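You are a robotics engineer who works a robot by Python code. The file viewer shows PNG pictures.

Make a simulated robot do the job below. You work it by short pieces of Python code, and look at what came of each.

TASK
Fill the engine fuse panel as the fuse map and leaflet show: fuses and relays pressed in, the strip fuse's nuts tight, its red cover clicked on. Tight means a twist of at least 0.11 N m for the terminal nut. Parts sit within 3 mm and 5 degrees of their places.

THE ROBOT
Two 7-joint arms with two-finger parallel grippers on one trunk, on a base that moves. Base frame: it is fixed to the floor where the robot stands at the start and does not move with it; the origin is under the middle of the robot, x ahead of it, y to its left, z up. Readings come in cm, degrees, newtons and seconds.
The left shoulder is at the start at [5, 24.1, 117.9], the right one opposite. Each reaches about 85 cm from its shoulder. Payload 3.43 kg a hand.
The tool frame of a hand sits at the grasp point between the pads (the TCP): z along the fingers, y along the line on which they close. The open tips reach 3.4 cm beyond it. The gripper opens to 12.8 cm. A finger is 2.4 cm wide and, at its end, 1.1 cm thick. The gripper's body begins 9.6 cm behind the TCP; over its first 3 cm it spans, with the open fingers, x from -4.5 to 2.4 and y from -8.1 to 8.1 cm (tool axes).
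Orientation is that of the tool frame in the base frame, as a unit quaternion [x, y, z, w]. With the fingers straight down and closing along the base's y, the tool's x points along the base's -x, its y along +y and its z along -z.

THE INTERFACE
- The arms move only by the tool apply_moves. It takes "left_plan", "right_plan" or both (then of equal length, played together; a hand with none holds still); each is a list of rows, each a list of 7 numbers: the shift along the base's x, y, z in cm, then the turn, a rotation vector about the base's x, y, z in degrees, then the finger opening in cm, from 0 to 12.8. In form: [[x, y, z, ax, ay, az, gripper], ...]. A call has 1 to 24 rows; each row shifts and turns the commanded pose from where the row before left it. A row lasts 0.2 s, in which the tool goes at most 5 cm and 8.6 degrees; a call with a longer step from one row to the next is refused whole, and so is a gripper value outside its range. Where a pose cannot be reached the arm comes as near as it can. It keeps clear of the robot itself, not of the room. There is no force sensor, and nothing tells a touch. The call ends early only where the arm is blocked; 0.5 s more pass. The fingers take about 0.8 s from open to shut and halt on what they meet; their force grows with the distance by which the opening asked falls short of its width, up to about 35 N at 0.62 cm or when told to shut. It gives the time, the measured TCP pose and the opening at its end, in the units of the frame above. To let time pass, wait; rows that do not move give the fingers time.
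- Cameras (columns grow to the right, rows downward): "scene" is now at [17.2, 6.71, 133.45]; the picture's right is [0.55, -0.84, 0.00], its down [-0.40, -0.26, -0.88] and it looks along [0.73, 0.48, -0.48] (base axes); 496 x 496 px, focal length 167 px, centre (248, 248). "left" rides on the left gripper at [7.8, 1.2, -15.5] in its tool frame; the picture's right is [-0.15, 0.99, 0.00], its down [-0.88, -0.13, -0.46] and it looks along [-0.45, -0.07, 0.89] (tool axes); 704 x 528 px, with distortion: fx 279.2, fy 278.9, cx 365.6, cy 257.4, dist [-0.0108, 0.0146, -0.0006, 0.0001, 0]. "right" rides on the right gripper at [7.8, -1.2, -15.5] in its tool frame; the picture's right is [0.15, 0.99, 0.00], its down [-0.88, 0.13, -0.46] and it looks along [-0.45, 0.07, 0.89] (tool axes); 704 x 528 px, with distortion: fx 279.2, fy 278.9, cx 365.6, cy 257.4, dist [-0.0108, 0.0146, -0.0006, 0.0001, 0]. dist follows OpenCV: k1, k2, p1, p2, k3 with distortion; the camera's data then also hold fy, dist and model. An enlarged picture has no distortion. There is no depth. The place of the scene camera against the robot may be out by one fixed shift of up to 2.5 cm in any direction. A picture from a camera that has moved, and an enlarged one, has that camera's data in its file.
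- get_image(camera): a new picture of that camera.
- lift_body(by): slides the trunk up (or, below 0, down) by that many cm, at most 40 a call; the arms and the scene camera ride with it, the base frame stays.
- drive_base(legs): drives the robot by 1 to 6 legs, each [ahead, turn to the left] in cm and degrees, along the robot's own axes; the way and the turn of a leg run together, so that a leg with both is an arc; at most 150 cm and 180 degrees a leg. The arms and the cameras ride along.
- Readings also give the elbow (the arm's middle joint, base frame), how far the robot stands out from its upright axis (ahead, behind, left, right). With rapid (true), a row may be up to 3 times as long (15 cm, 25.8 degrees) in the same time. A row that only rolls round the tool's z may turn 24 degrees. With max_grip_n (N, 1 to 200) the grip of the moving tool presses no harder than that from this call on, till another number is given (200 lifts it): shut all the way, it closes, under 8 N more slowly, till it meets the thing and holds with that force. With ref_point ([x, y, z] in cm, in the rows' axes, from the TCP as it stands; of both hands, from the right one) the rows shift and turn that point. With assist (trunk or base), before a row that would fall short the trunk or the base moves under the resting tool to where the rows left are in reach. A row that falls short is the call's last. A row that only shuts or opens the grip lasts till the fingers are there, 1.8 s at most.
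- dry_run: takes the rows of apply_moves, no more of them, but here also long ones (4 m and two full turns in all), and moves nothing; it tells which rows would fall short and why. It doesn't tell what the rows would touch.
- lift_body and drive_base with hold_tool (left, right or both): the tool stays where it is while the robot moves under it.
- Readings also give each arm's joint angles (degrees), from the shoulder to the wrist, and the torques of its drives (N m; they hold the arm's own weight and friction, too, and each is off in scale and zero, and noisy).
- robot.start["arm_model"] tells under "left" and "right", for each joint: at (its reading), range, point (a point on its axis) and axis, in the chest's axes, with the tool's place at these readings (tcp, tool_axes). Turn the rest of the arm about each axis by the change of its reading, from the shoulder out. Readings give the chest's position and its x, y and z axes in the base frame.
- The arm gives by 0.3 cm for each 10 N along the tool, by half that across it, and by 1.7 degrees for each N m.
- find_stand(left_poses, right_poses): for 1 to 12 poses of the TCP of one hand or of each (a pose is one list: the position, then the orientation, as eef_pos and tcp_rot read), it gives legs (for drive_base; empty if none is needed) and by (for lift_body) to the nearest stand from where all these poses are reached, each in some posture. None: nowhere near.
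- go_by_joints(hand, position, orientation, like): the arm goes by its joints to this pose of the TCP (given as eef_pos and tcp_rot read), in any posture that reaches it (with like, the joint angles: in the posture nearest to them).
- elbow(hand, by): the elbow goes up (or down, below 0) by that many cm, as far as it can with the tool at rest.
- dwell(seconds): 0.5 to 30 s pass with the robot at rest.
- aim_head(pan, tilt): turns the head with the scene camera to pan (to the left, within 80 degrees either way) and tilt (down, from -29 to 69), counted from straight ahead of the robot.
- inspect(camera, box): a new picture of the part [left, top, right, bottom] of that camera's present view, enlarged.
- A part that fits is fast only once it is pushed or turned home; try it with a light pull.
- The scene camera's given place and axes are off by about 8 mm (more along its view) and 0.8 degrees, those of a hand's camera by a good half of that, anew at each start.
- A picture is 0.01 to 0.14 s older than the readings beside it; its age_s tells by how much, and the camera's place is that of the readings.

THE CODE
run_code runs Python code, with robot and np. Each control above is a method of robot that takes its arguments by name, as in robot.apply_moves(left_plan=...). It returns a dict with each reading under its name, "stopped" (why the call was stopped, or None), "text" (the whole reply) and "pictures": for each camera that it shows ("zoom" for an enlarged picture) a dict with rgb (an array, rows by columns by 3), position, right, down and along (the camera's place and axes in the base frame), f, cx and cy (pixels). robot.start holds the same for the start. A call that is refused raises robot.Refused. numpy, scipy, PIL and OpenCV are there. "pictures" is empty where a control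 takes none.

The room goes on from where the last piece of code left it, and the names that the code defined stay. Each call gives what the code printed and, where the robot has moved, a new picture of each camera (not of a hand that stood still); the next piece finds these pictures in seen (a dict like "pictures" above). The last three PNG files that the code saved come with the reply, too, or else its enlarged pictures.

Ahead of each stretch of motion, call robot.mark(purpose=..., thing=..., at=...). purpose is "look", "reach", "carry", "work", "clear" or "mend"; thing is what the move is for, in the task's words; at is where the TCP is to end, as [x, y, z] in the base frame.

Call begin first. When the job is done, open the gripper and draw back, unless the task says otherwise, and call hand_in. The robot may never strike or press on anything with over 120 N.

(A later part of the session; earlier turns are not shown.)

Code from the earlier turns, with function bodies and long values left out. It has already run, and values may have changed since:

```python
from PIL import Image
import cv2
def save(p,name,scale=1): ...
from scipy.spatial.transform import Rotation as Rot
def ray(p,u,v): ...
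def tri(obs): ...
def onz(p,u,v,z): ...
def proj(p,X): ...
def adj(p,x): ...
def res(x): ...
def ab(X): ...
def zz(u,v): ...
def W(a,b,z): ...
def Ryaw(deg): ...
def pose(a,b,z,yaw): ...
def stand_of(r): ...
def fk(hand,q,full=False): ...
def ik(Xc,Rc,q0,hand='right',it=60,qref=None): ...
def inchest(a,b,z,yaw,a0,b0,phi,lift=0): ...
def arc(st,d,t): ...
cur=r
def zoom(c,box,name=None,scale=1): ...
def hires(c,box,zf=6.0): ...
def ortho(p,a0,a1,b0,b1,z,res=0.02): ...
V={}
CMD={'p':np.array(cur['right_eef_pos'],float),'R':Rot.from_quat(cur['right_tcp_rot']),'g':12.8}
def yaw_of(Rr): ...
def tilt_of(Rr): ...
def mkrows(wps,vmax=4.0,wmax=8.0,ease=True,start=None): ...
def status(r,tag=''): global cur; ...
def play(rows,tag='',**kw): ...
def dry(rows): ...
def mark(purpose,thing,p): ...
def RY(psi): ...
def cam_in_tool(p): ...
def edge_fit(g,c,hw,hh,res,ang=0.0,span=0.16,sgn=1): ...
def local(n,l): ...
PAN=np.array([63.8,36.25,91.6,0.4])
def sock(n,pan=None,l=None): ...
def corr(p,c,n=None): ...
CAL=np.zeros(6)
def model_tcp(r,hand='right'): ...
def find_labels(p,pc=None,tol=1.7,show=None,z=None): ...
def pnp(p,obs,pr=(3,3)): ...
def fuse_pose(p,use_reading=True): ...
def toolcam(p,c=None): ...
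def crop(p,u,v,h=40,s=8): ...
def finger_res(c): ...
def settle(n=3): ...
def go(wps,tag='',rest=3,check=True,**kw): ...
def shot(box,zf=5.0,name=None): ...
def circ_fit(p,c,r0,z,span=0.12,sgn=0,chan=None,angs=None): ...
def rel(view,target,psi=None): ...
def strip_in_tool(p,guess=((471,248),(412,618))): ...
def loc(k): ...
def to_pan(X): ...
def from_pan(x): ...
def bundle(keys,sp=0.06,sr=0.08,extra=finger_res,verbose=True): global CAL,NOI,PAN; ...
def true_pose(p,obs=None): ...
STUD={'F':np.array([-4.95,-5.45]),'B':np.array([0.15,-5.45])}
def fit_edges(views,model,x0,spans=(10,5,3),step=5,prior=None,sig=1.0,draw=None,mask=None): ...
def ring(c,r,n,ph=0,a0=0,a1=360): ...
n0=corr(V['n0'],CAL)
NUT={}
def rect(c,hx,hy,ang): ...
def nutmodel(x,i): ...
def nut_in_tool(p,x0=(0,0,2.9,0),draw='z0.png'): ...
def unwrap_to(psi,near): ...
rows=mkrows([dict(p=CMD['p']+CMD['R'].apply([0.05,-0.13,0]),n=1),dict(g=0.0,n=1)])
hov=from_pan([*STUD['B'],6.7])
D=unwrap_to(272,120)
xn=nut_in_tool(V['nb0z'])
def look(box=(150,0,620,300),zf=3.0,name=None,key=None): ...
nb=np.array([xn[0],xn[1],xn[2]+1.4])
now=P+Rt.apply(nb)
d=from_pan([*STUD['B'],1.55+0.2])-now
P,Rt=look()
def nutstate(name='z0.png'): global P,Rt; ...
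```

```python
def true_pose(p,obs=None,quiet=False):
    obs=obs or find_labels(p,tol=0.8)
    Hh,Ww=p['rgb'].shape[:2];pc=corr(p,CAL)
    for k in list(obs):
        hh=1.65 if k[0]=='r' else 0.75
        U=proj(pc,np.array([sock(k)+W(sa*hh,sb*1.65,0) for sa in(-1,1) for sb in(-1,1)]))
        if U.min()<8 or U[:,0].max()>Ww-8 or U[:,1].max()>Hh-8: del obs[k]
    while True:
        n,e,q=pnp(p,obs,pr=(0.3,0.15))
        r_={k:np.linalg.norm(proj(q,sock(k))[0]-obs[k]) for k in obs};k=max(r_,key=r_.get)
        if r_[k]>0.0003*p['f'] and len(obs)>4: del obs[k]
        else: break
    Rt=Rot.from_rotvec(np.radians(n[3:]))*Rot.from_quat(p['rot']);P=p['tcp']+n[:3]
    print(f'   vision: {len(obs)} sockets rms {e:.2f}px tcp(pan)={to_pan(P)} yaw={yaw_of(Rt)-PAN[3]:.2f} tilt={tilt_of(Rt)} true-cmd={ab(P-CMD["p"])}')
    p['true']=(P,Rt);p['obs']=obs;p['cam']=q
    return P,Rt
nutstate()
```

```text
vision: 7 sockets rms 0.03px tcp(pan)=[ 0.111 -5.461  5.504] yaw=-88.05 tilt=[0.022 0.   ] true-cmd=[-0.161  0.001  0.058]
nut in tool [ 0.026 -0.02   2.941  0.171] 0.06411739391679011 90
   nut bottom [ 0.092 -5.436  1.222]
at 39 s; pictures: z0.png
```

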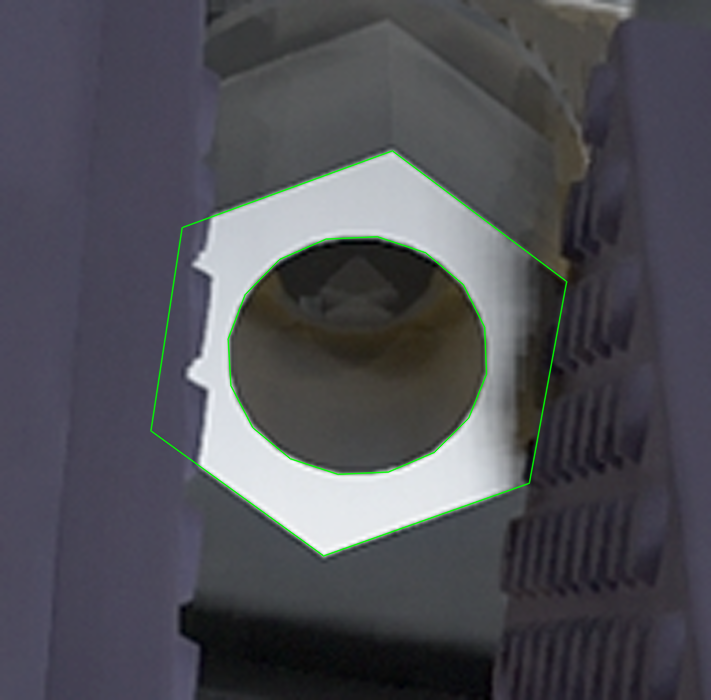

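```python
go([dict(p=CMD['p']+W(0.09,-0.01,-0.05),n=1),dict(p=CMD['p']+W(0.09,-0.01,-0.28),n=2)],'on stud B',rest=2)
nutstate()
```

```text
on stud B t=40.4 abz=[64.602 30.634 95.99 ] yaw=-87.79 tilt=[0.018 0.161] w=1.22 err=[-0.324  0.04   0.326] rerr=[ 0.161 -0.019  0.206] stop=None
    q [84.6, 67.1, -80.1, 129.2, 91.5, -95.0, -151.9] tau [6.01, 1.21, 1.78, -1.29, -0.44, -0.6, -0.01] elbow [ 77.87    3.682 116.77 ] chest z 117.83
   vision: 7 sockets rms 0.03px tcp(pan)=[ 0.112 -5.466  5.497] yaw=-88.06 tilt=[0.015 0.101] true-cmd=[-0.25   0.005  0.332]
nut in tool [ 0.034 -0.022  2.92   0.238] 0.04447616743184836 90
   nut bottom [ 0.09  -5.425  1.215]
at 40 s; pictures: scene, z0.png
```

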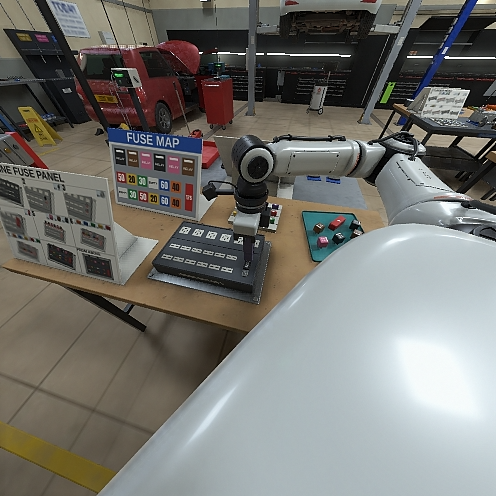

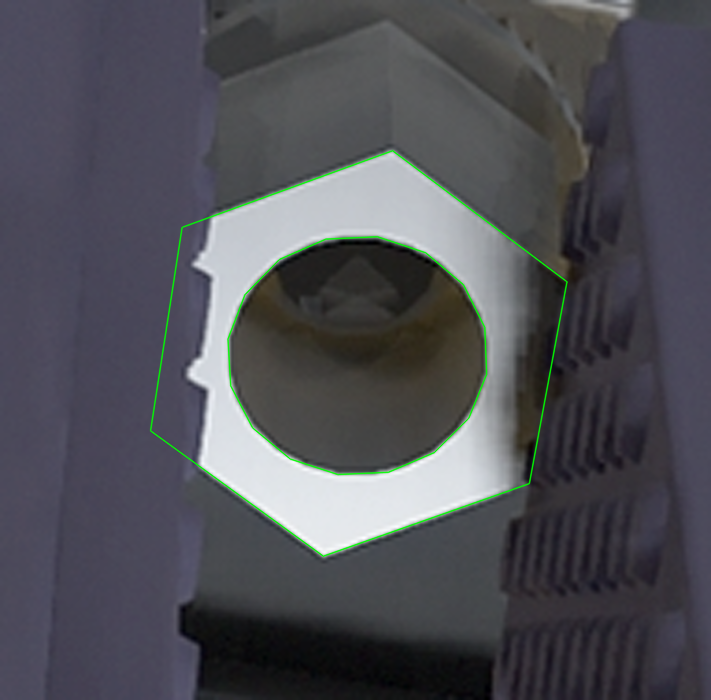

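```python
mark('work','terminal nut',from_pan([*STUD['B'],4.85]))
def rollrows(deg,per=20.0,g=None):
    n=int(np.ceil(abs(deg)/per));return [[0,0,0,0,0,float(deg/n),float(CMD['g'] if g is None else g)]]*n
rows=mkrows([dict(p=CMD['p']+W(-0.09,0.0,0.05),dyaw=-6,n=1)])+rollrows(-84,17)
play(rows+settle(2),'turn B')
nutstate()
```

```text
turn B t=42.1 abz=[64.747 30.75  95.91 ] yaw=-177.84 tilt=[-0.228  0.026] w=1.22 err=[-0.089  0.156  0.196] rerr=[0.026 0.228 0.162] stop=None
    q [85.9, 67.1, -80.7, 128.9, 92.5, -95.2, -62.2] tau [6.5, 0.95, 2.56, -1.32, -0.37, -0.73, 0.08] elbow [ 78.306   3.647 116.67 ] chest z 117.39
   vision: 9 sockets rms 0.04px tcp(pan)=[ 0.099 -5.454  5.446] yaw=-177.95 tilt=[-0.282 -0.039] true-cmd=[-0.172  0.017  0.23 ]
nut in tool [ 0.019 -0.014  2.926 -0.469] 0.19930209192771478 94
   nut bottom [ 0.097 -5.442  1.163]
at 42 s; pictures: scene, right, z0.png
```

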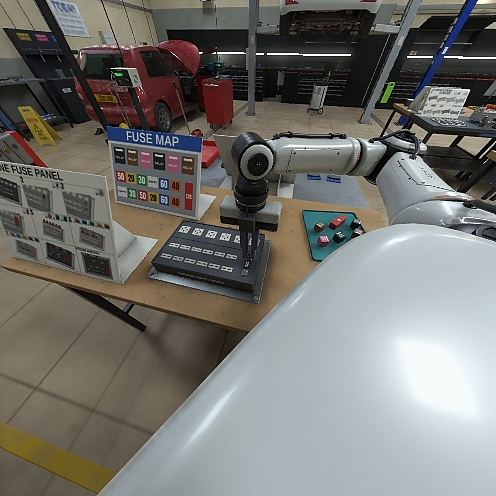

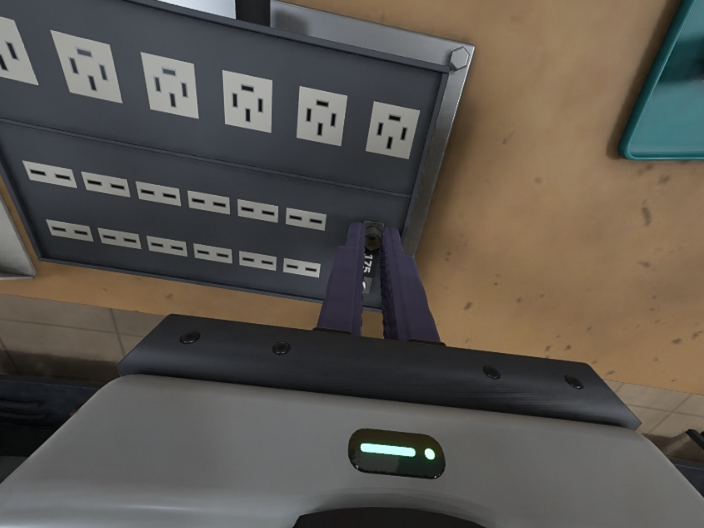

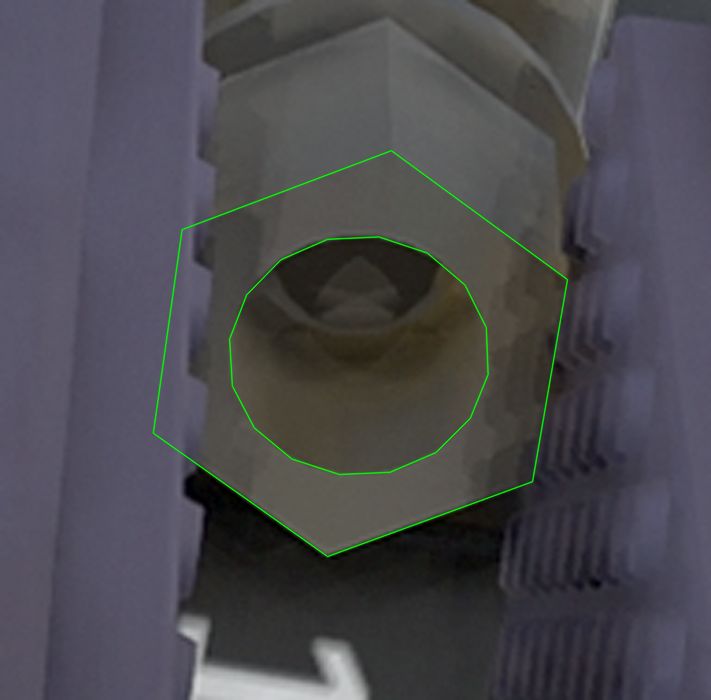

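```python
rows=mkrows([dict(p=CMD['p']+W(-0.05,0.0,0.0),dyaw=-7,n=1)])+rollrows(-210,23.5)
play(rows+settle(2),'turn B')
def look(box=(100,0,640,300),zf=2.6,name=None,key=None):
    p=shot(list(box),zf,name)
    if key: V[key]=p
    return true_pose(p)
nutstate()
```

```text
turn B t=44.6 abz=[64.769 30.64  95.93 ] yaw=-34.90 tilt=[0. 0.] w=1.22 err=[-0.017  0.046  0.216] rerr=[0.    0.    0.103] stop=None
    q [86.8, 67.2, -81.9, 129.3, 92.2, -94.6, 155.3] tau [6.58, 0.79, 2.91, -0.49, -0.04, -0.59, 0.04] elbow [ 78.346   3.833 116.89 ] chest z 117.43
   vision: 11 sockets rms 0.03px tcp(pan)=[ 0.11  -5.451  5.331] yaw=-35.06 tilt=[0.099 0.127] true-cmd=[-0.112  0.021  0.115]
nut in tool [-0.025 -0.004  2.999 -0.588] 0.24133738602859153 93
   nut bottom [ 0.135 -5.459  1.048]
at 45 s; pictures: scene, right, z0.png
```

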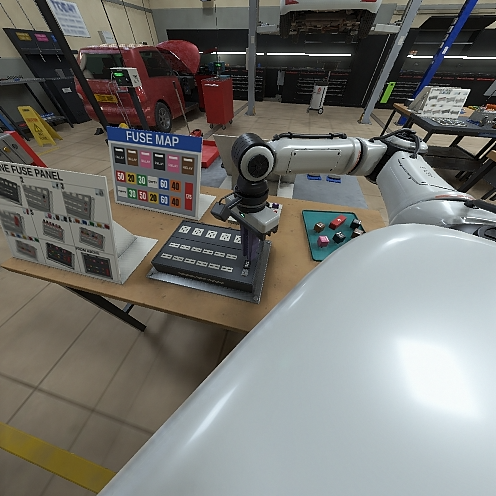

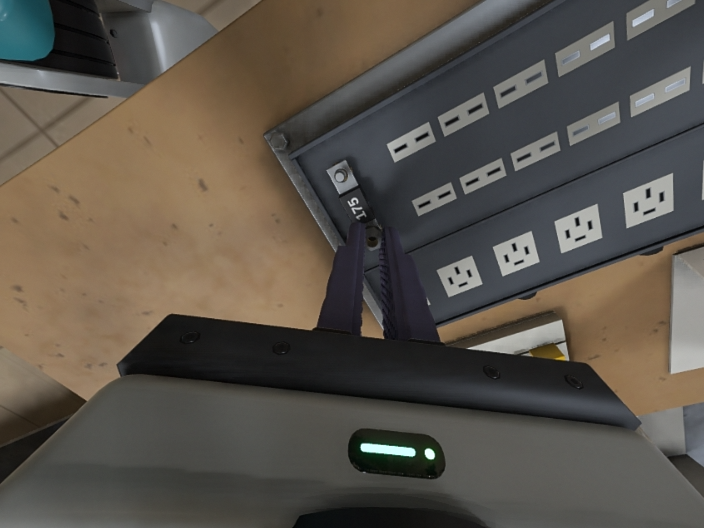

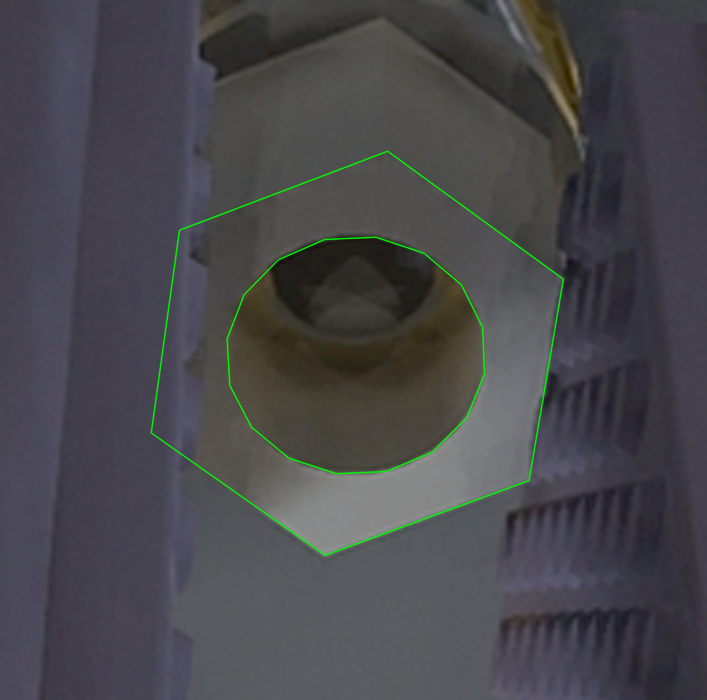

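```python
def regrip(dz=0.0,back=300,gmax=20):
    rows=[[0,0,float(dz),0,0,0,2.2],[0,0,0,0,0,0,2.2]]+rollrows(back,23.2,g=2.2)+[[0,0,0,0,0,0,2.2]]
    play(rows,'wind back');play([[0,0,0,0,0,0,0.0]],'grip',max_grip_n=gmax)
def stroke(deg=300,adv=None):
    adv=deg/360*0.2 if adv is None else adv;h=deg/2
    rows=([[0,0,-adv/2,0,0,-8.0,0.0]]+rollrows(-(h-8),23.9,g=0.0))*2
    play(rows+[[0,0,0,0,0,0,0.0]]*2,'stroke')
regrip(0.06);P,Rt=look();p=shot([320,190,430,275],6.0);x=nut_in_tool(p,x0=(0,0,2.8,0));print('nut top',to_pan(P+Rt.apply(x[:3])))
stroke();P,Rt=look();p=shot([320,190,430,275],6.0);x=nut_in_tool(p,x0=(0,0,2.8,0));print('nut top',to_pan(P+Rt.apply(x[:3])))
```

```text
wind back t=48.5 abz=[64.711 30.615 95.73 ] yaw=-94.65 tilt=[-0.094 -0.066] w=2.23 err=[-0.075  0.021 -0.044] rerr=[-0.066  0.094  0.35 ] stop=None
    q [86.6, 67.1, -81.8, 129.1, 92.3, -94.8, -145.0] tau [8.24, 1.11, 4.6, -0.75, -0.09, 0.03, -0.03] elbow [ 77.891   3.801 116.84 ] chest z 117.27
grip t=49.8 abz=[64.682 30.622 95.72 ] yaw=-94.65 tilt=[-0.094 -0.066] w=1.24 err=[-0.104  0.029 -0.054] rerr=[-0.066  0.094  0.35 ] stop=None
    q [86.5, 67.0, -81.8, 129.1, 92.3, -94.8, -144.9] tau [8.97, 0.13, 4.35, -0.6, -0.21, -0.21, -0.01] elbow [ 77.891   3.801 116.84 ] chest z 117.27
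   vision: 7 sockets rms 0.05px tcp(pan)=[ 0.106 -5.495  5.222] yaw=-94.93 tilt=[-0.071 -0.135] true-cmd=[-0.116 -0.024 -0.054]
nut in tool [ 0.066 -0.016  2.772  0.319] 0.040853106550794806 92
nut top [ 0.092 -5.435  2.45 ]
stroke t=53.1 abz=[64.723 30.508 95.52 ] yaw=-35.12 tilt=[0.097 0.207] w=1.24 err=[-0.063 -0.086 -0.087] rerr=[ 0.208 -0.097 -0.123] stop=None
    q [86.2, 67.4, -82.3, 129.6, 91.3, -94.0, 155.5] tau [7.44, 1.55, 3.8, -0.35, 0.17, -0.9, 0.0] elbow [ 78.036   3.492 116.99 ] chest z 117.56
   vision: 10 sockets rms 0.03px tcp(pan)=[ 0.138 -5.482  5.104] yaw=-35.23 tilt=[0.155 0.248] true-cmd=[-0.083 -0.011 -0.005]
nut in tool [ 0.028 -0.005  2.847 -0.187] 0.25902093955824756 96
nut top [ 0.121 -5.458  2.257]
at 53 s; pictures: scene, z0.png
```

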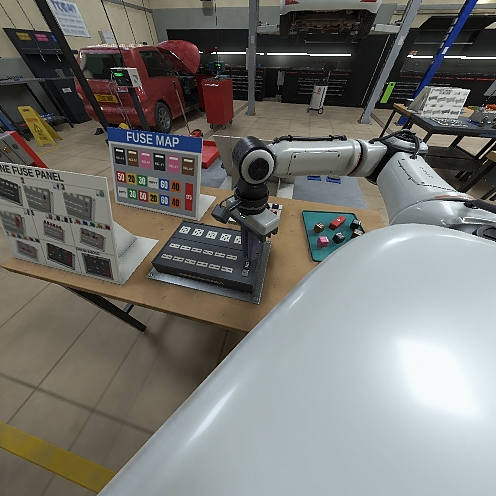

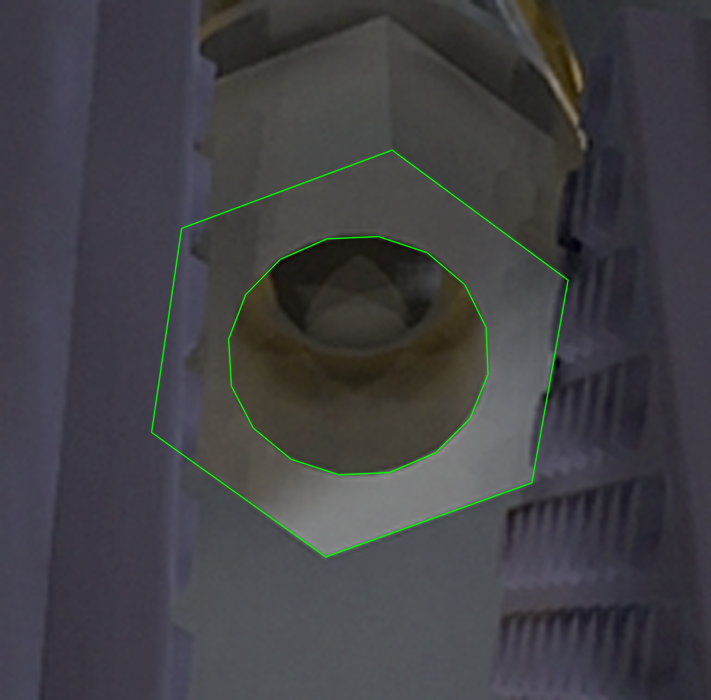

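```python
regrip(0.0);P,Rt=look();p=shot([320,190,430,275],6.0);x=nut_in_tool(p,x0=(0,0,2.8,0));print('nut top',to_pan(P+Rt.apply(x[:3])))
stroke();P,Rt=look();p=shot([320,190,430,275],6.0);x=nut_in_tool(p,x0=(0,0,2.8,0));print('nut top',to_pan(P+Rt.apply(x[:3])))
zs=hires('scene',[228,245,268,285],6.0);Image.fromarray(cv2.resize(zs['rgb'][124:372,124:372],None,fx=4,fy=4,interpolation=cv2.INTER_CUBIC)).save('z1.png')
```

```text
wind back t=57.0 abz=[64.833 30.53  95.64 ] yaw=-94.74 tilt=[0.094 0.066] w=2.27 err=[ 0.047 -0.064  0.033] rerr=[ 0.066 -0.094  0.262] stop=None
    q [82.5, 67.1, -78.9, 129.5, 90.3, -95.2, -144.8] tau [8.07, 0.93, 4.57, -0.57, -0.09, -0.09, -0.03] elbow [ 78.166   3.705 116.41 ] chest z 117.93
grip t=58.4 abz=[64.801 30.528 95.64 ] yaw=-95.06 tilt=[0.028 0.159] w=1.23 err=[ 0.015 -0.066  0.033] rerr=[ 0.16  -0.028 -0.061] stop=None
    q [82.5, 67.0, -78.8, 129.6, 90.3, -95.2, -144.4] tau [8.4, 1.03, 4.78, -0.74, 0.01, -0.08, 0.01] elbow [ 78.001   3.595 116.46 ] chest z 117.93
   vision: 7 sockets rms 0.04px tcp(pan)=[ 0.094 -5.535  5.048] yaw=-95.30 tilt=[0.142 0.058] true-cmd=[-0.128 -0.063 -0.061]
nut in tool [ 0.113 -0.017  2.66   0.031] 0.19942305580485753 90
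nut top [ 0.094 -5.418  2.388]
stroke t=61.7 abz=[64.804 30.579 95.41 ] yaw=-35.01 tilt=[ 0.311 -0.146] w=1.23 err=[ 0.019 -0.015 -0.03 ] rerr=[-0.146 -0.311 -0.01 ] stop=None
    q [84.5, 67.1, -81.2, 129.4, 90.6, -94.4, 155.4] tau [8.59, 1.12, 4.53, -0.41, -0.06, -0.19, -0.01] elbow [ 77.931   3.717 117.03 ] chest z 117.84
   vision: 10 sockets rms 0.04px tcp(pan)=[ 0.157 -5.484  4.933] yaw=-35.15 tilt=[0.241 0.019] true-cmd=[-0.064 -0.012 -0.01 ]
nut in tool [ 0.045 -0.005  2.803 -0.191] 0.264539740884837 96
nut top [ 0.13  -5.461  2.13 ]
at 62 s; pictures: scene, z0.png, z1.png
```

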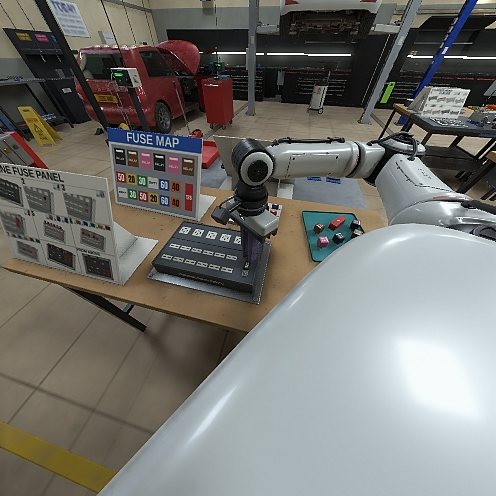

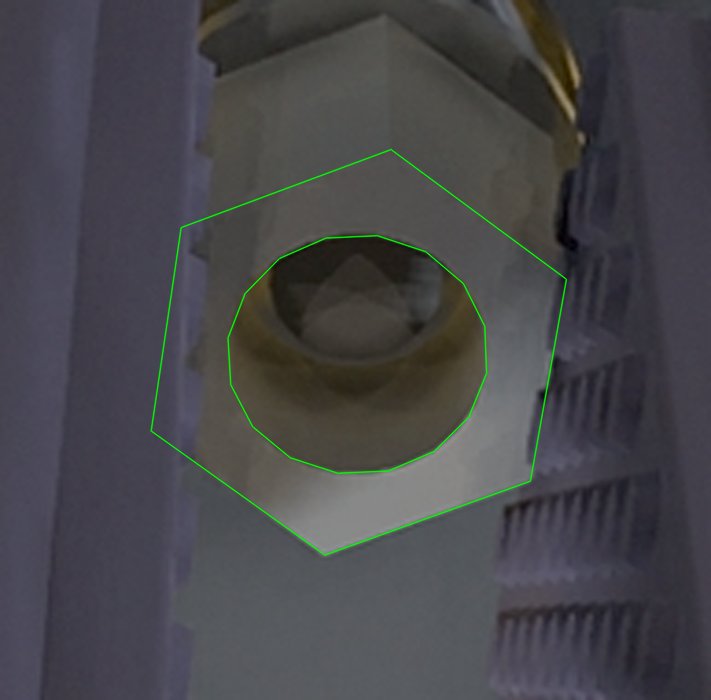

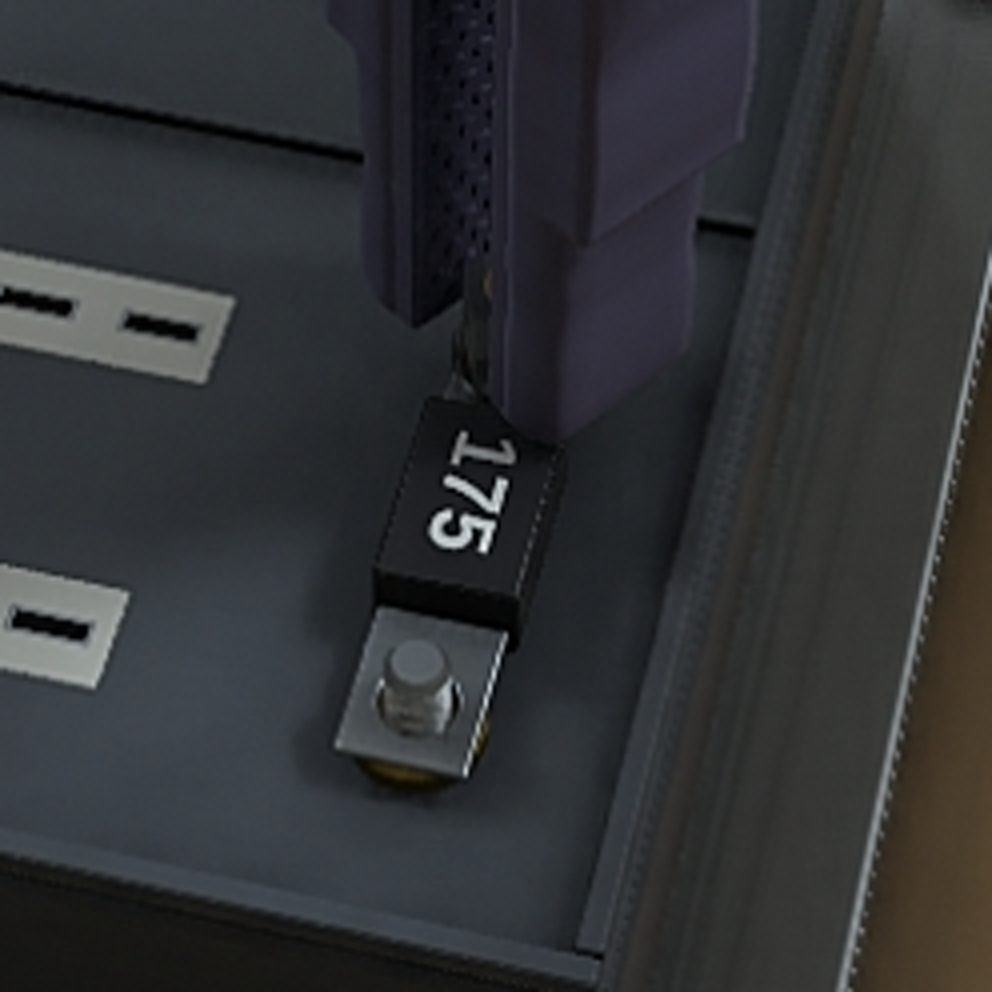

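```python
def stroke(deg=300,adv=None):
    adv=deg/360*0.125 if adv is None else adv
    rows=[[0,0,-adv,0,0,-8.0,0.0]]+rollrows(-(deg-8),23.9,g=0.0)
    play(rows+[[0,0,0,0,0,0,0.0]],'stroke')
def nutcheck():
    global P,Rt,xn
    P,Rt=look();p=shot([320,190,430,275],6.0);x=nut_in_tool(p,x0=(0.03,0,2.78,0));print('nut top',to_pan(P+Rt.apply(x[:3])));return p
regrip(0.05);stroke(300);p=nutcheck()
```

```text
wind back t=65.6 abz=[64.787 30.552 95.41 ] yaw=-94.81 tilt=[0.094 0.066] w=2.24 err=[ 0.001 -0.041 -0.08 ] rerr=[ 0.066 -0.094  0.189] stop=None
    q [82.3, 67.1, -79.0, 129.5, 90.0, -94.9, -144.8] tau [8.12, 0.58, 4.56, -0.51, -0.04, -0.05, 0.0] elbow [ 78.192   3.802 116.37 ] chest z 117.85
grip t=67.2 abz=[64.758 30.56  95.41 ] yaw=-94.97 tilt=[0. 0.] w=1.23 err=[-0.028 -0.033 -0.08 ] rerr=[0.    0.    0.027] stop=None
    q [82.3, 67.1, -79.0, 129.5, 90.1, -94.9, -144.5] tau [8.5, 0.46, 4.39, -0.8, -0.06, -0.04, -0.02] elbow [ 78.295   4.064 116.29 ] chest z 117.85
stroke t=70.6 abz=[64.733 30.66  95.45 ] yaw=-35.12 tilt=[-0.11   0.305] w=1.23 err=[-0.053  0.067  0.064] rerr=[ 0.305  0.11  -0.123] stop=None
    q [86.2, 67.4, -82.5, 129.5, 91.3, -93.9, 155.5] tau [7.65, 1.49, 4.09, -0.27, 0.2, -0.74, 0.08] elbow [ 78.046   3.873 116.71 ] chest z 117.48
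   vision: 10 sockets rms 0.06px tcp(pan)=[ 0.146 -5.483  4.822] yaw=-35.18 tilt=[0.099 0.219] true-cmd=[-0.075 -0.011 -0.067]
nut in tool [ 0.028 -0.005  2.786 -0.333] 0.2630169701229145 97
nut top [ 0.126 -5.46   2.036]
at 71 s; pictures: scene, z0.png
```

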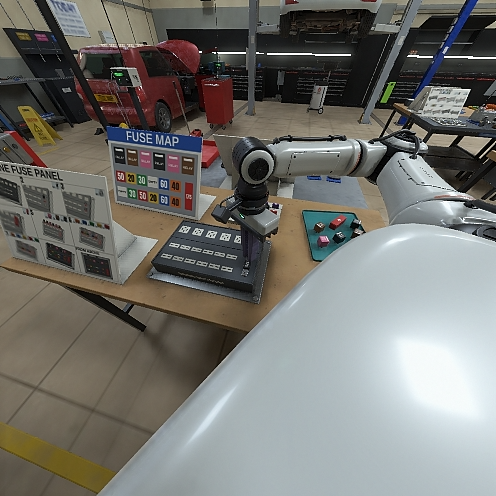

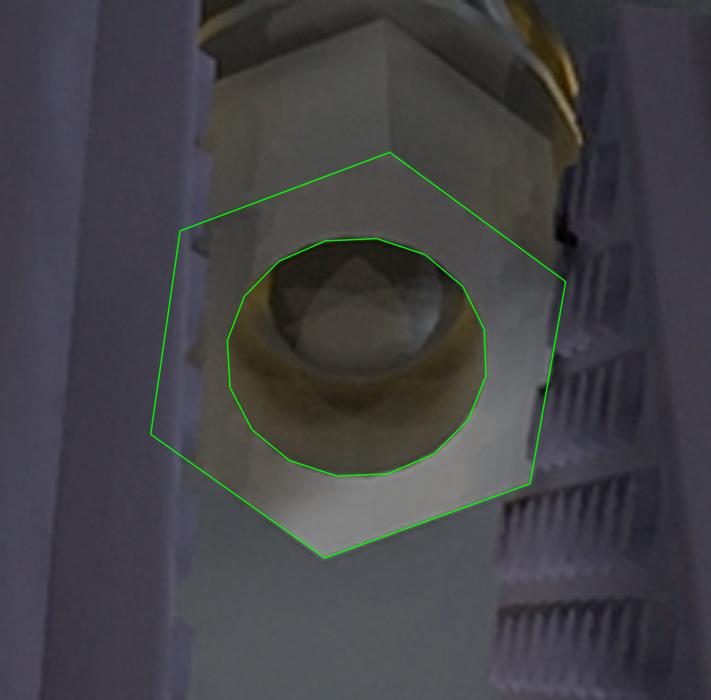

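```python
def tighten(first,step=30,limit=160,thr=0.17):
    """turn clockwise until the wrist torque or the jaw width rises"""
    w0=cur['right_width']
    def tight(): return cur['right_joint torques'][6]>thr or cur['right_width']>w0+0.04
    if first: stroke(first)
    while not tight() and cur['right_joint angles'][6]+step<=limit:
        play(rollrows(-step,24,g=0.0),'tighten')
    return tight()
regrip(0.0);print(tighten(150));p=nutcheck()
```

```text
wind back t=74.3 abz=[64.733 30.619 95.45 ] yaw=-94.65 tilt=[ 0.16  -0.028] w=2.26 err=[-0.053  0.025  0.064] rerr=[-0.028 -0.16   0.35 ] stop=None
    q [82.9, 67.1, -80.3, 129.5, 89.8, -94.3, -144.9] tau [8.38, 1.18, 4.67, -0.13, -0.03, 0.04, 0.06] elbow [ 78.075   3.637 116.97 ] chest z 118.08
grip t=75.5 abz=[64.691 30.62  95.44 ] yaw=-94.65 tilt=[0. 0.] w=1.24 err=[-0.095  0.026  0.054] rerr=[0.   0.   0.35] stop=None
    q [82.8, 67.1, -80.2, 129.5, 89.8, -94.3, -144.9] tau [8.51, 0.56, 4.46, -0.71, -0.18, -0.14, 0.01] elbow [ 78.075   3.637 116.97 ] chest z 118.08
stroke t=77.3 abz=[64.719 30.685 95.33 ] yaw=115.00 tilt=[-0.351  0.295] w=1.23 err=[-0.067  0.091 -0.004] rerr=[0.295 0.351 0.002] stop=None
    q [84.9, 67.4, -81.5, 129.3, 91.0, -93.7, 5.0] tau [8.35, 1.54, 4.35, -1.49, -0.32, -0.87, 0.04] elbow [ 77.948   3.474 116.62 ] chest z 117.41
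tighten t=78.2 abz=[64.741 30.689 95.32 ] yaw=84.62 tilt=[-0.196  0.283] w=1.25 err=[-0.045  0.095 -0.014] rerr=[ 0.282  0.197 -0.383] stop=None
    q [84.0, 67.4, -80.6, 129.4, 90.7, -94.1, 35.5] tau [7.39, 1.13, 4.08, -0.61, 0.25, -1.26, 0.06] elbow [ 78.072   3.627 116.67 ] chest z 117.42
tighten t=78.9 abz=[64.77  30.681 95.31 ] yaw=55.01 tilt=[0.03  0.255] w=1.26 err=[-0.016  0.088 -0.024] rerr=[ 0.255 -0.03   0.009] stop=None
    q [85.8, 67.4, -82.4, 129.4, 91.0, -93.7, 65.2] tau [8.85, 1.17, 3.84, 0.03, 0.32, -0.64, -0.08] elbow [ 78.119   3.801 116.66 ] chest z 117.55
tighten t=79.7 abz=[64.74  30.648 95.3  ] yaw=25.15 tilt=[0.094 0.238] w=1.26 err=[-0.046  0.054 -0.034] rerr=[ 0.238 -0.095  0.148] stop=None
    q [84.9, 67.4, -81.4, 129.5, 90.7, -94.1, 95.1] tau [7.86, 1.69, 4.28, -0.28, 0.14, -0.67, 0.13] elbow [ 78.246   3.694 116.77 ] chest z 117.56
tighten t=80.8 abz=[64.682 30.622 95.32 ] yaw=-4.87 tilt=[-0.299  0.286] w=1.41 err=[-0.104  0.029 -0.014] rerr=[0.286 0.298 0.127] stop=None
    q [84.0, 67.4, -80.3, 129.4, 91.0, -94.4, 125.0] tau [8.07, 2.17, 3.47, -0.99, -0.18, -0.85, 0.13] elbow [ 78.475   3.849 116.48 ] chest z 117.56
True
   vision: 8 sockets rms 0.03px tcp(pan)=[ 0.113 -5.448  4.759] yaw=-5.06 tilt=[-0.226  0.215] true-cmd=[-0.109  0.023 -0.077]
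nut in tool [  0.056  -0.016   2.616 -23.489] 0.15151373566029722 100
nut top [ 0.045 -5.449  2.144]
at 81 s; pictures: scene, right, z0.png
```

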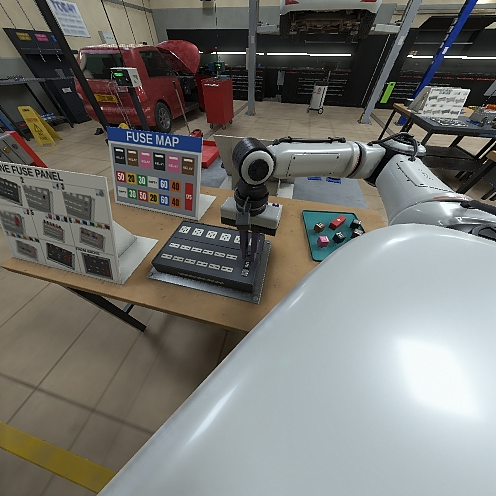

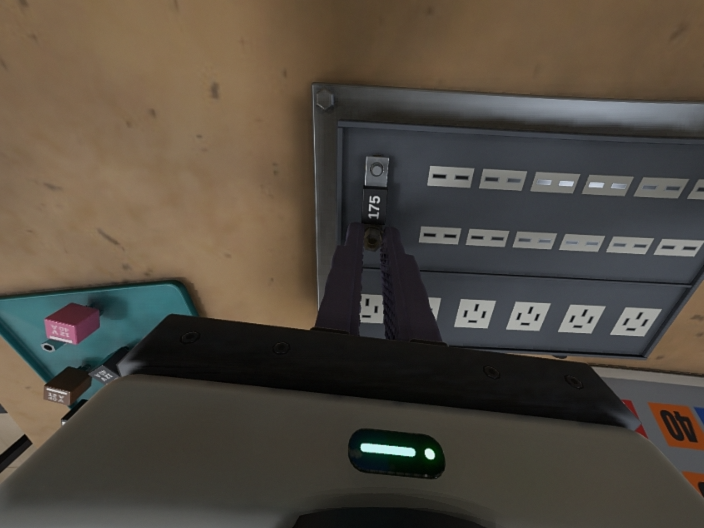

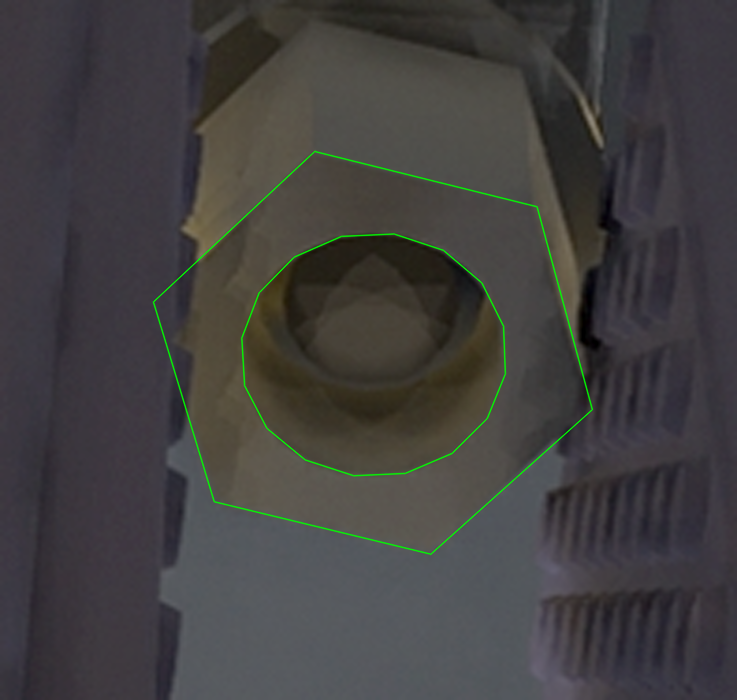

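```python
play([[0,0,0,0,0,0,2.1],[0,0,0,0,0,0,2.1]]+rollrows(23.5,12,g=2.1),'regrip')
play([[0,0,0,0,0,0,0.0]],'grip',max_grip_n=200)
p=shot([320,190,430,275],6.0);x=nut_in_tool(p,x0=(0.03,0,2.78,0))
for i in range(3):
    play(rollrows(-6,6,g=0.0),'final twist')
    p=shot([320,190,430,275],6.0);x=nut_in_tool(p,x0=(0.03,0,2.78,x[3]-3))
    if x[3]<-7: break
```

```text
regrip t=83.2 abz=[64.771 30.494 95.23 ] yaw=18.63 tilt=[-0.232  0.108] w=2.09 err=[-0.015 -0.099 -0.104] rerr=[0.108 0.232 0.126] stop=None
    q [85.7, 67.5, -81.8, 129.3, 91.5, -94.1, 101.3] tau [8.41, 0.61, 4.51, -0.69, -0.01, -0.09, -0.05] elbow [ 78.047   3.686 116.81 ] chest z 117.34
grip t=83.8 abz=[64.705 30.595 95.32 ] yaw=18.63 tilt=[-0.121  0.226] w=1.21 err=[-0.081  0.002 -0.014] rerr=[0.226 0.121 0.126] stop=None
    q [85.7, 67.5, -81.8, 129.3, 91.5, -94.0, 101.3] tau [8.32, 0.92, 4.13, -0.66, 0.06, -0.59, 0.0] elbow [ 78.047   3.686 116.81 ] chest z 117.34
nut in tool [ 0.099 -0.014  2.731 -0.035] 0.21596541971037808 91
final twist t=84.6 abz=[64.683 30.591 95.32 ] yaw=13.04 tilt=[-0.112  0.117] w=1.23 err=[-0.102 -0.003 -0.014] rerr=[0.117 0.112 0.539] stop=None
    q [85.6, 67.4, -81.6, 129.3, 91.5, -94.1, 107.0] tau [8.05, 1.84, 4.2, -0.92, 0.12, -0.76, 0.36] elbow [ 78.111   3.617 116.48 ] chest z 117.34
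nut in tool [ 0.072 -0.012  2.747 -1.945] 0.2517468526735295 90
final twist t=85.1 abz=[64.652 30.589 95.32 ] yaw=7.17 tilt=[-0.114  0.008] w=1.27 err=[-0.134 -0.005 -0.014] rerr=[0.009 0.114 0.673] stop=None
    q [85.4, 67.2, -81.4, 129.2, 91.5, -94.4, 113.1] tau [8.94, 1.1, 3.7, -0.87, 0.16, -0.84, 0.37] elbow [ 78.255   3.422 116.54 ] chest z 117.34
nut in tool [ 0.026 -0.009  2.793 -5.415] 0.24282181520723198 95
final twist t=85.6 abz=[64.668 30.647 95.3  ] yaw=1.01 tilt=[-0.313  0.27 ] w=1.31 err=[-0.118  0.053 -0.034] rerr=[0.271 0.312 0.512] stop=None
    q [85.3, 67.4, -81.2, 129.4, 91.4, -94.3, 119.2] tau [7.61, 2.45, 4.14, -0.63, 0.1, -0.74, 0.36] elbow [ 78.078   3.802 116.38 ] chest z 117.34
nut in tool [ -0.003  -0.008   2.797 -11.032] 0.2668188993956404 97
at 86 s; pictures: scene, right, z0.png
```

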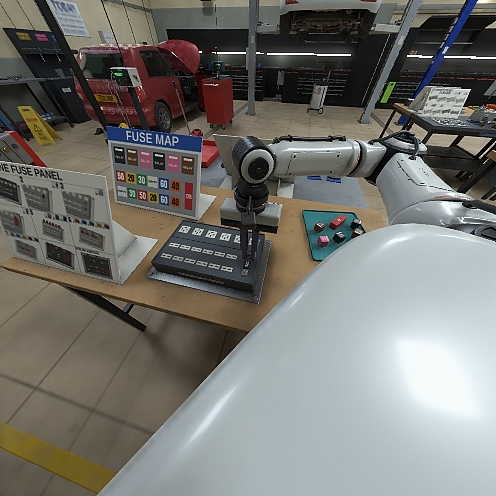

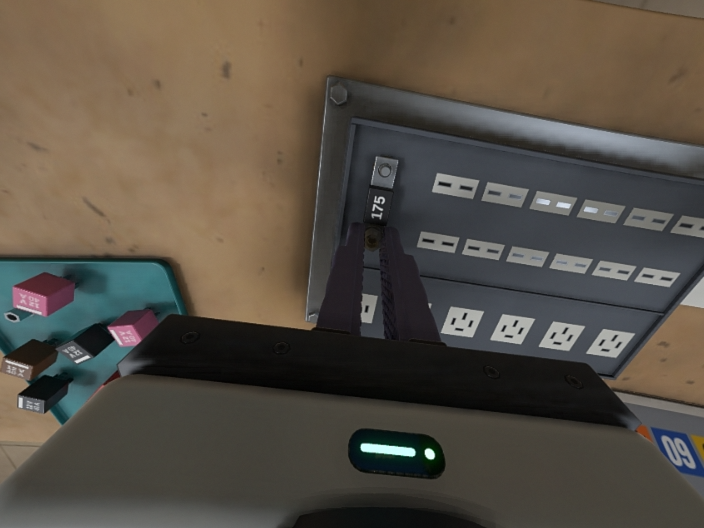

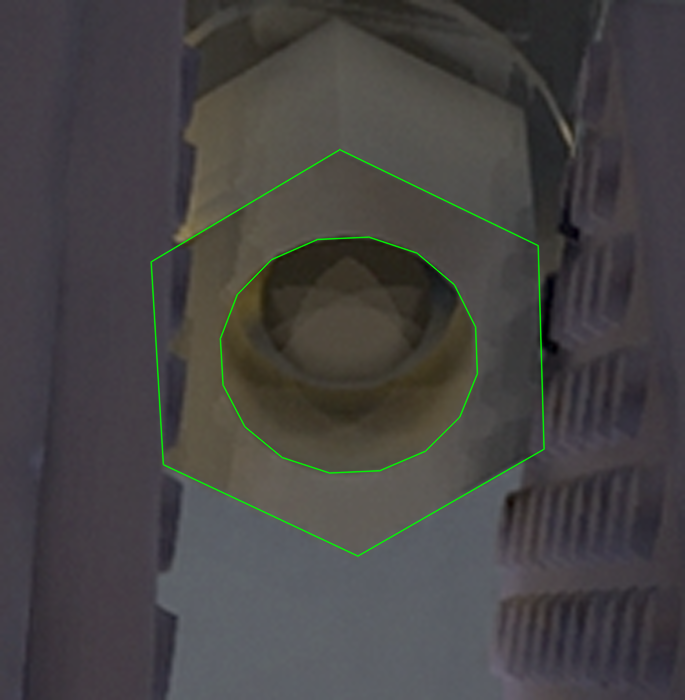

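```python
x,e,n=fit_edges([n0],lambda x,i:nutmodel([x[0],x[1],86.71,x[2]],i),[*(NUT['B'][:2]+W(-0.03,0,0)[:2]),-9+15.2],spans=(6,3,2));print(ab(np.array([x[0],x[1],0])),x[2]-15.2,e)
nB=np.array([x[0],x[1],86.71]);psiB=x[2]-15.2+180
pr=CMD['p'].copy()
mark('clear','terminal nut',pr+[0,0,3])
play(mkrows([dict(g=2.4,n=2),dict(p=pr+[0,0,3],v=1.5)]),'release')
mark('reach','terminal nut',nB+[0,0,2.8])
D=unwrap_to(psiB,170)
go([dict(p=W(77,9,98.5),dyaw=D*0.5,v=3.5),dict(p=nB+[0,0,9.5],dyaw=D*0.42,v=3.5),dict(p=nB+[0,0,4.8],dyaw=D*0.08,v=1.7,g=2.3)],'hover nutB',rest=3)
V['n2']=shot([320,170,430,275],6.0);x=nut_in_tool(V['n2'],x0=(0,0,4.8,0))
```

```text
[82.952 -6.286  0.   ] -7.3864409648361535 0.23855573326506962
release t=87.1 abz=[64.658 30.65  98.28 ] yaw=0.32 tilt=[-0.296  0.385] w=2.41 err=[-0.128  0.056 -0.054] rerr=[ 0.385  0.297 -0.185] stop=None
    q [88.4, 67.0, -78.3, 128.9, 96.0, -98.0, 120.1] tau [9.05, -0.59, 4.56, -0.89, 0.05, -0.14, -0.03] elbow [ 78.264   4.104 117.33 ] chest z 117.34
hover nutB t=92.4 abz=[83.098 -6.329 91.55 ] yaw=172.82 tilt=[0.135 0.09 ] w=2.28 err=[ 0.146 -0.043  0.04 ] rerr=[ 0.09  -0.135  0.211] stop=None
    q [91.5, 132.1, -94.7, 110.2, 87.9, -86.9, -136.3] tau [-2.93, 0.01, 5.55, -0.14, -0.02, -0.06, 0.07] elbow [ 57.591 -22.631 116.66 ] chest z 117.47
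hover nutB t=93.1 abz=[83.107 -6.331 91.57 ] yaw=172.71 tilt=[0.135 0.09 ] w=2.28 err=[ 0.156 -0.046  0.06 ] rerr=[ 0.09  -0.135  0.097] stop=None
    q [91.5, 132.1, -94.6, 110.2, 87.9, -86.9, -136.3] tau [-3.06, -0.09, 5.03, -0.57, 0.01, -0.12, -0.05] elbow [ 57.591 -22.631 116.66 ] chest z 117.47
nut in tool [-0.006 -0.036  4.679  0.02 ] 0.02778714472404807 93
at 93 s; pictures: scene, right, z0.png
```

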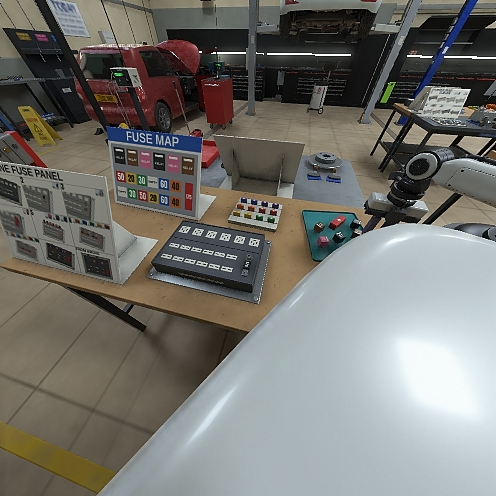

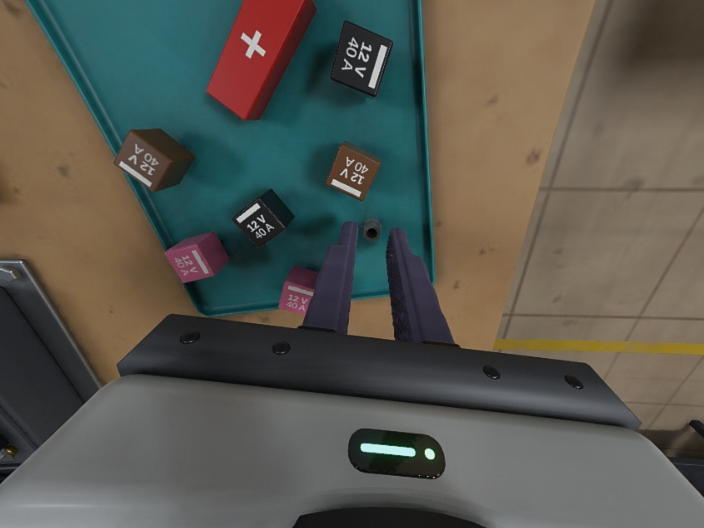

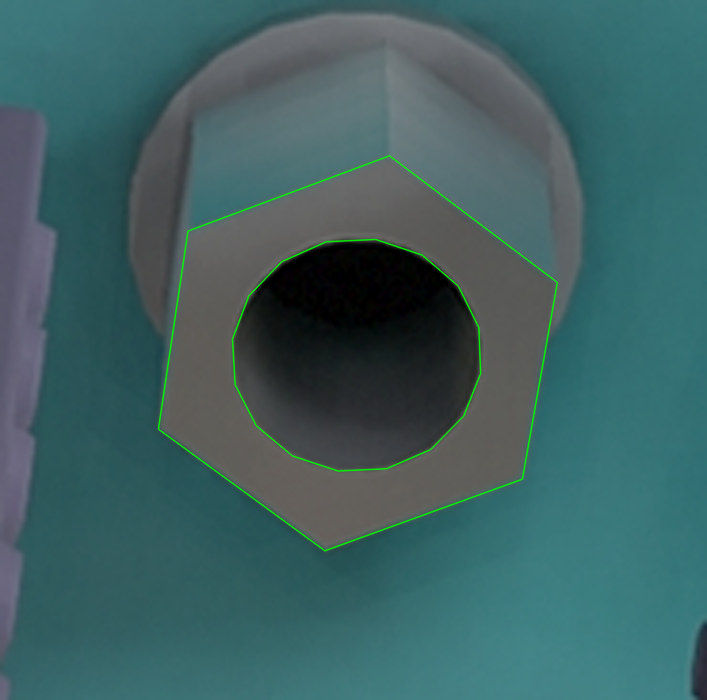

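```python
V['n2b']=shot([105,0,410,320],5.0)
go([dict(p=CMD['p']+CMD['R'].apply([-0.04,-0.035,1.97]),n=3)],'at nutB',rest=1)
play([[0,0,0,0,0,0,0.0]],'close',max_grip_n=20)
STUD={'F':np.array([-4.97,-5.45]),'B':np.array([0.12,-5.45])}
hov=from_pan([*STUD['F'],6.3])+W(0.1,0,0)
mark('carry','terminal nut',from_pan([*STUD['F'],5.4]))
D=unwrap_to(283,110)
go([dict(p=CMD['p']+[0,0,5.8],v=2.0),dict(p=W(75,10,99),dyaw=D*0.35,v=3.8),dict(p=hov+W(1.0,-1.5,2),dyaw=D*0.53,v=3.8),dict(p=hov,dyaw=D*0.12,v=1.2)],'over stud F',rest=4)
P,Rt=look();p=shot([320,190,430,275],6.0);xn=nut_in_tool(p,x0=(0,0,2.8,0));nb=np.array([xn[0],xn[1],xn[2]+1.4]);print('nut bottom',to_pan(P+Rt.apply(nb)))
```

```text
at nutB t=94.2 abz=[82.991 -6.341 89.45 ] yaw=172.82 tilt=[0.135 0.09 ] w=2.28 err=[ 0.074 -0.095 -0.09 ] rerr=[ 0.09  -0.135  0.211] stop=None
    q [91.6, 131.8, -98.4, 109.9, 86.6, -83.5, -136.1] tau [-3.6, 0.08, 5.54, -0.26, 0.07, -0.12, -0.03] elbow [ 57.786 -22.829 116.72 ] chest z 117.47
close t=95.4 abz=[82.985 -6.36  89.45 ] yaw=172.71 tilt=[0.135 0.09 ] w=1.25 err=[ 0.069 -0.115 -0.09 ] rerr=[ 0.09  -0.135  0.097] stop=None
    q [91.6, 131.8, -98.4, 109.9, 86.6, -83.4, -136.1] tau [-2.97, -0.42, 5.47, -0.32, -0.08, -0.07, -0.02] elbow [ 57.786 -22.829 116.72 ] chest z 117.47
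over stud F t=100.1 abz=[59.705 30.462 96.76 ] yaw=-76.89 tilt=[0.082 0.079] w=1.25 err=[ 0.011 -0.137 -0.038] rerr=[ 0.079 -0.083  0.108] stop=None
    q [87.5, 61.5, -81.1, 135.1, 93.8, -95.5, -151.1] tau [9.11, 0.13, 4.12, -0.82, 0.03, -0.08, 0.01] elbow [ 78.109   6.964 117.47 ] chest z 117.64
   vision: 9 sockets rms 0.03px tcp(pan)=[-4.831 -5.611  6.181] yaw=-77.11 tilt=[0.056 0.169] true-cmd=[ 0.039 -0.16  -0.119]
nut in tool [ 0.028 -0.021  2.681  0.076] 0.03649430756544638 87
nut bottom [-4.854 -5.576  2.1  ]
at 100 s; pictures: scene, right, z0.png
```

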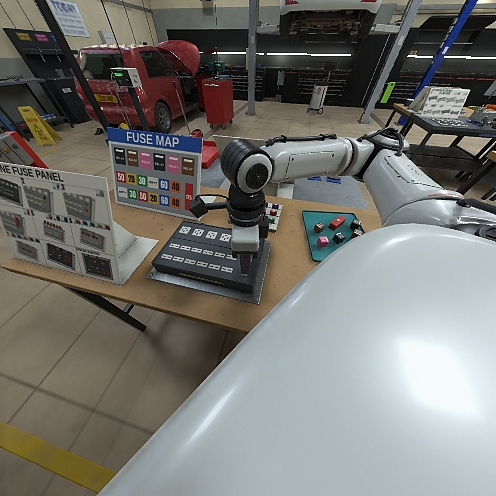

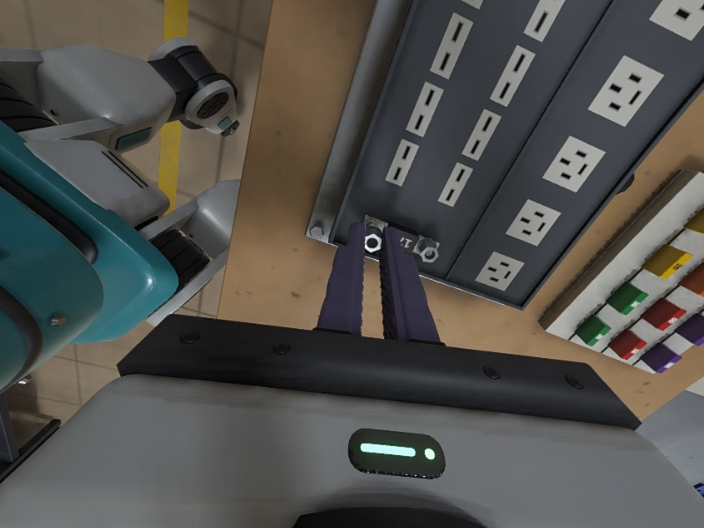

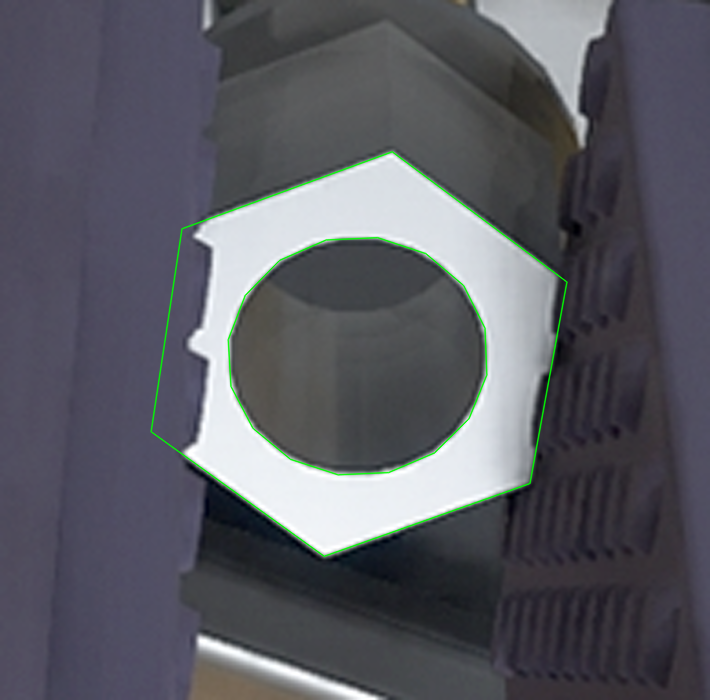

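```python
nb=np.array([0.01,-0.02,2.74+1.4])
d=from_pan([*STUD['F'],1.72])-(P+Rt.apply(nb))
go([dict(p=CMD['p']+d,n=2)],'above stud F',rest=3)
P,Rt=look();e=to_pan(P+Rt.apply(nb));print('nut bottom',e)
assert np.linalg.norm(e[:2]-STUD['F'])<0.1
d=from_pan([*STUD['F'],1.08-0.18])-(P+Rt.apply(nb))
go([dict(p=CMD['p']+d*[1,1,0.1],n=1),dict(p=CMD['p']+d,n=4)],'on stud F',rest=2)
p=nutcheck();print('nut bottom',to_pan(P+Rt.apply(nb)))
```

```text
above stud F t=101.2 abz=[59.66  30.598 96.42 ] yaw=-76.89 tilt=[0.085 0.241] w=1.25 err=[ 0.087 -0.142 -0.057] rerr=[ 0.241 -0.086  0.108] stop=None
    q [87.1, 61.1, -81.3, 135.0, 93.3, -95.2, -150.8] tau [8.78, 0.47, 3.95, -0.97, -0.03, -0.05, 0.0] elbow [ 78.273   7.075 116.94 ] chest z 117.64
   vision: 9 sockets rms 0.03px tcp(pan)=[-4.959 -5.48   5.926] yaw=-77.11 tilt=[0.056 0.188] true-cmd=[ 0.032 -0.173 -0.053]
nut bottom [-4.977 -5.461  1.786]
on stud F t=102.7 abz=[59.547 30.525 95.76 ] yaw=-76.89 tilt=[0.085 0.241] w=1.25 err=[-0.033 -0.227  0.169] rerr=[ 0.241 -0.086  0.108] stop=None
    q [86.2, 61.0, -81.8, 135.1, 92.0, -94.6, -150.8] tau [7.32, -0.25, 2.49, -0.88, -0.27, 0.16, -0.03] elbow [ 77.95    7.142 116.8  ] chest z 117.65
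   vision: 8 sockets rms 0.03px tcp(pan)=[-4.999 -5.442  5.298] yaw=-77.14 tilt=[0.113 0.226] true-cmd=[-0.015 -0.146  0.205]
nut in tool [ 0.012 -0.019  2.717  0.14 ] 0.05099304059279437 87
nut top [-5.015 -5.424  2.581]
nut bottom [-5.013 -5.421  1.158]
at 103 s; pictures: scene, right, z0.png
```

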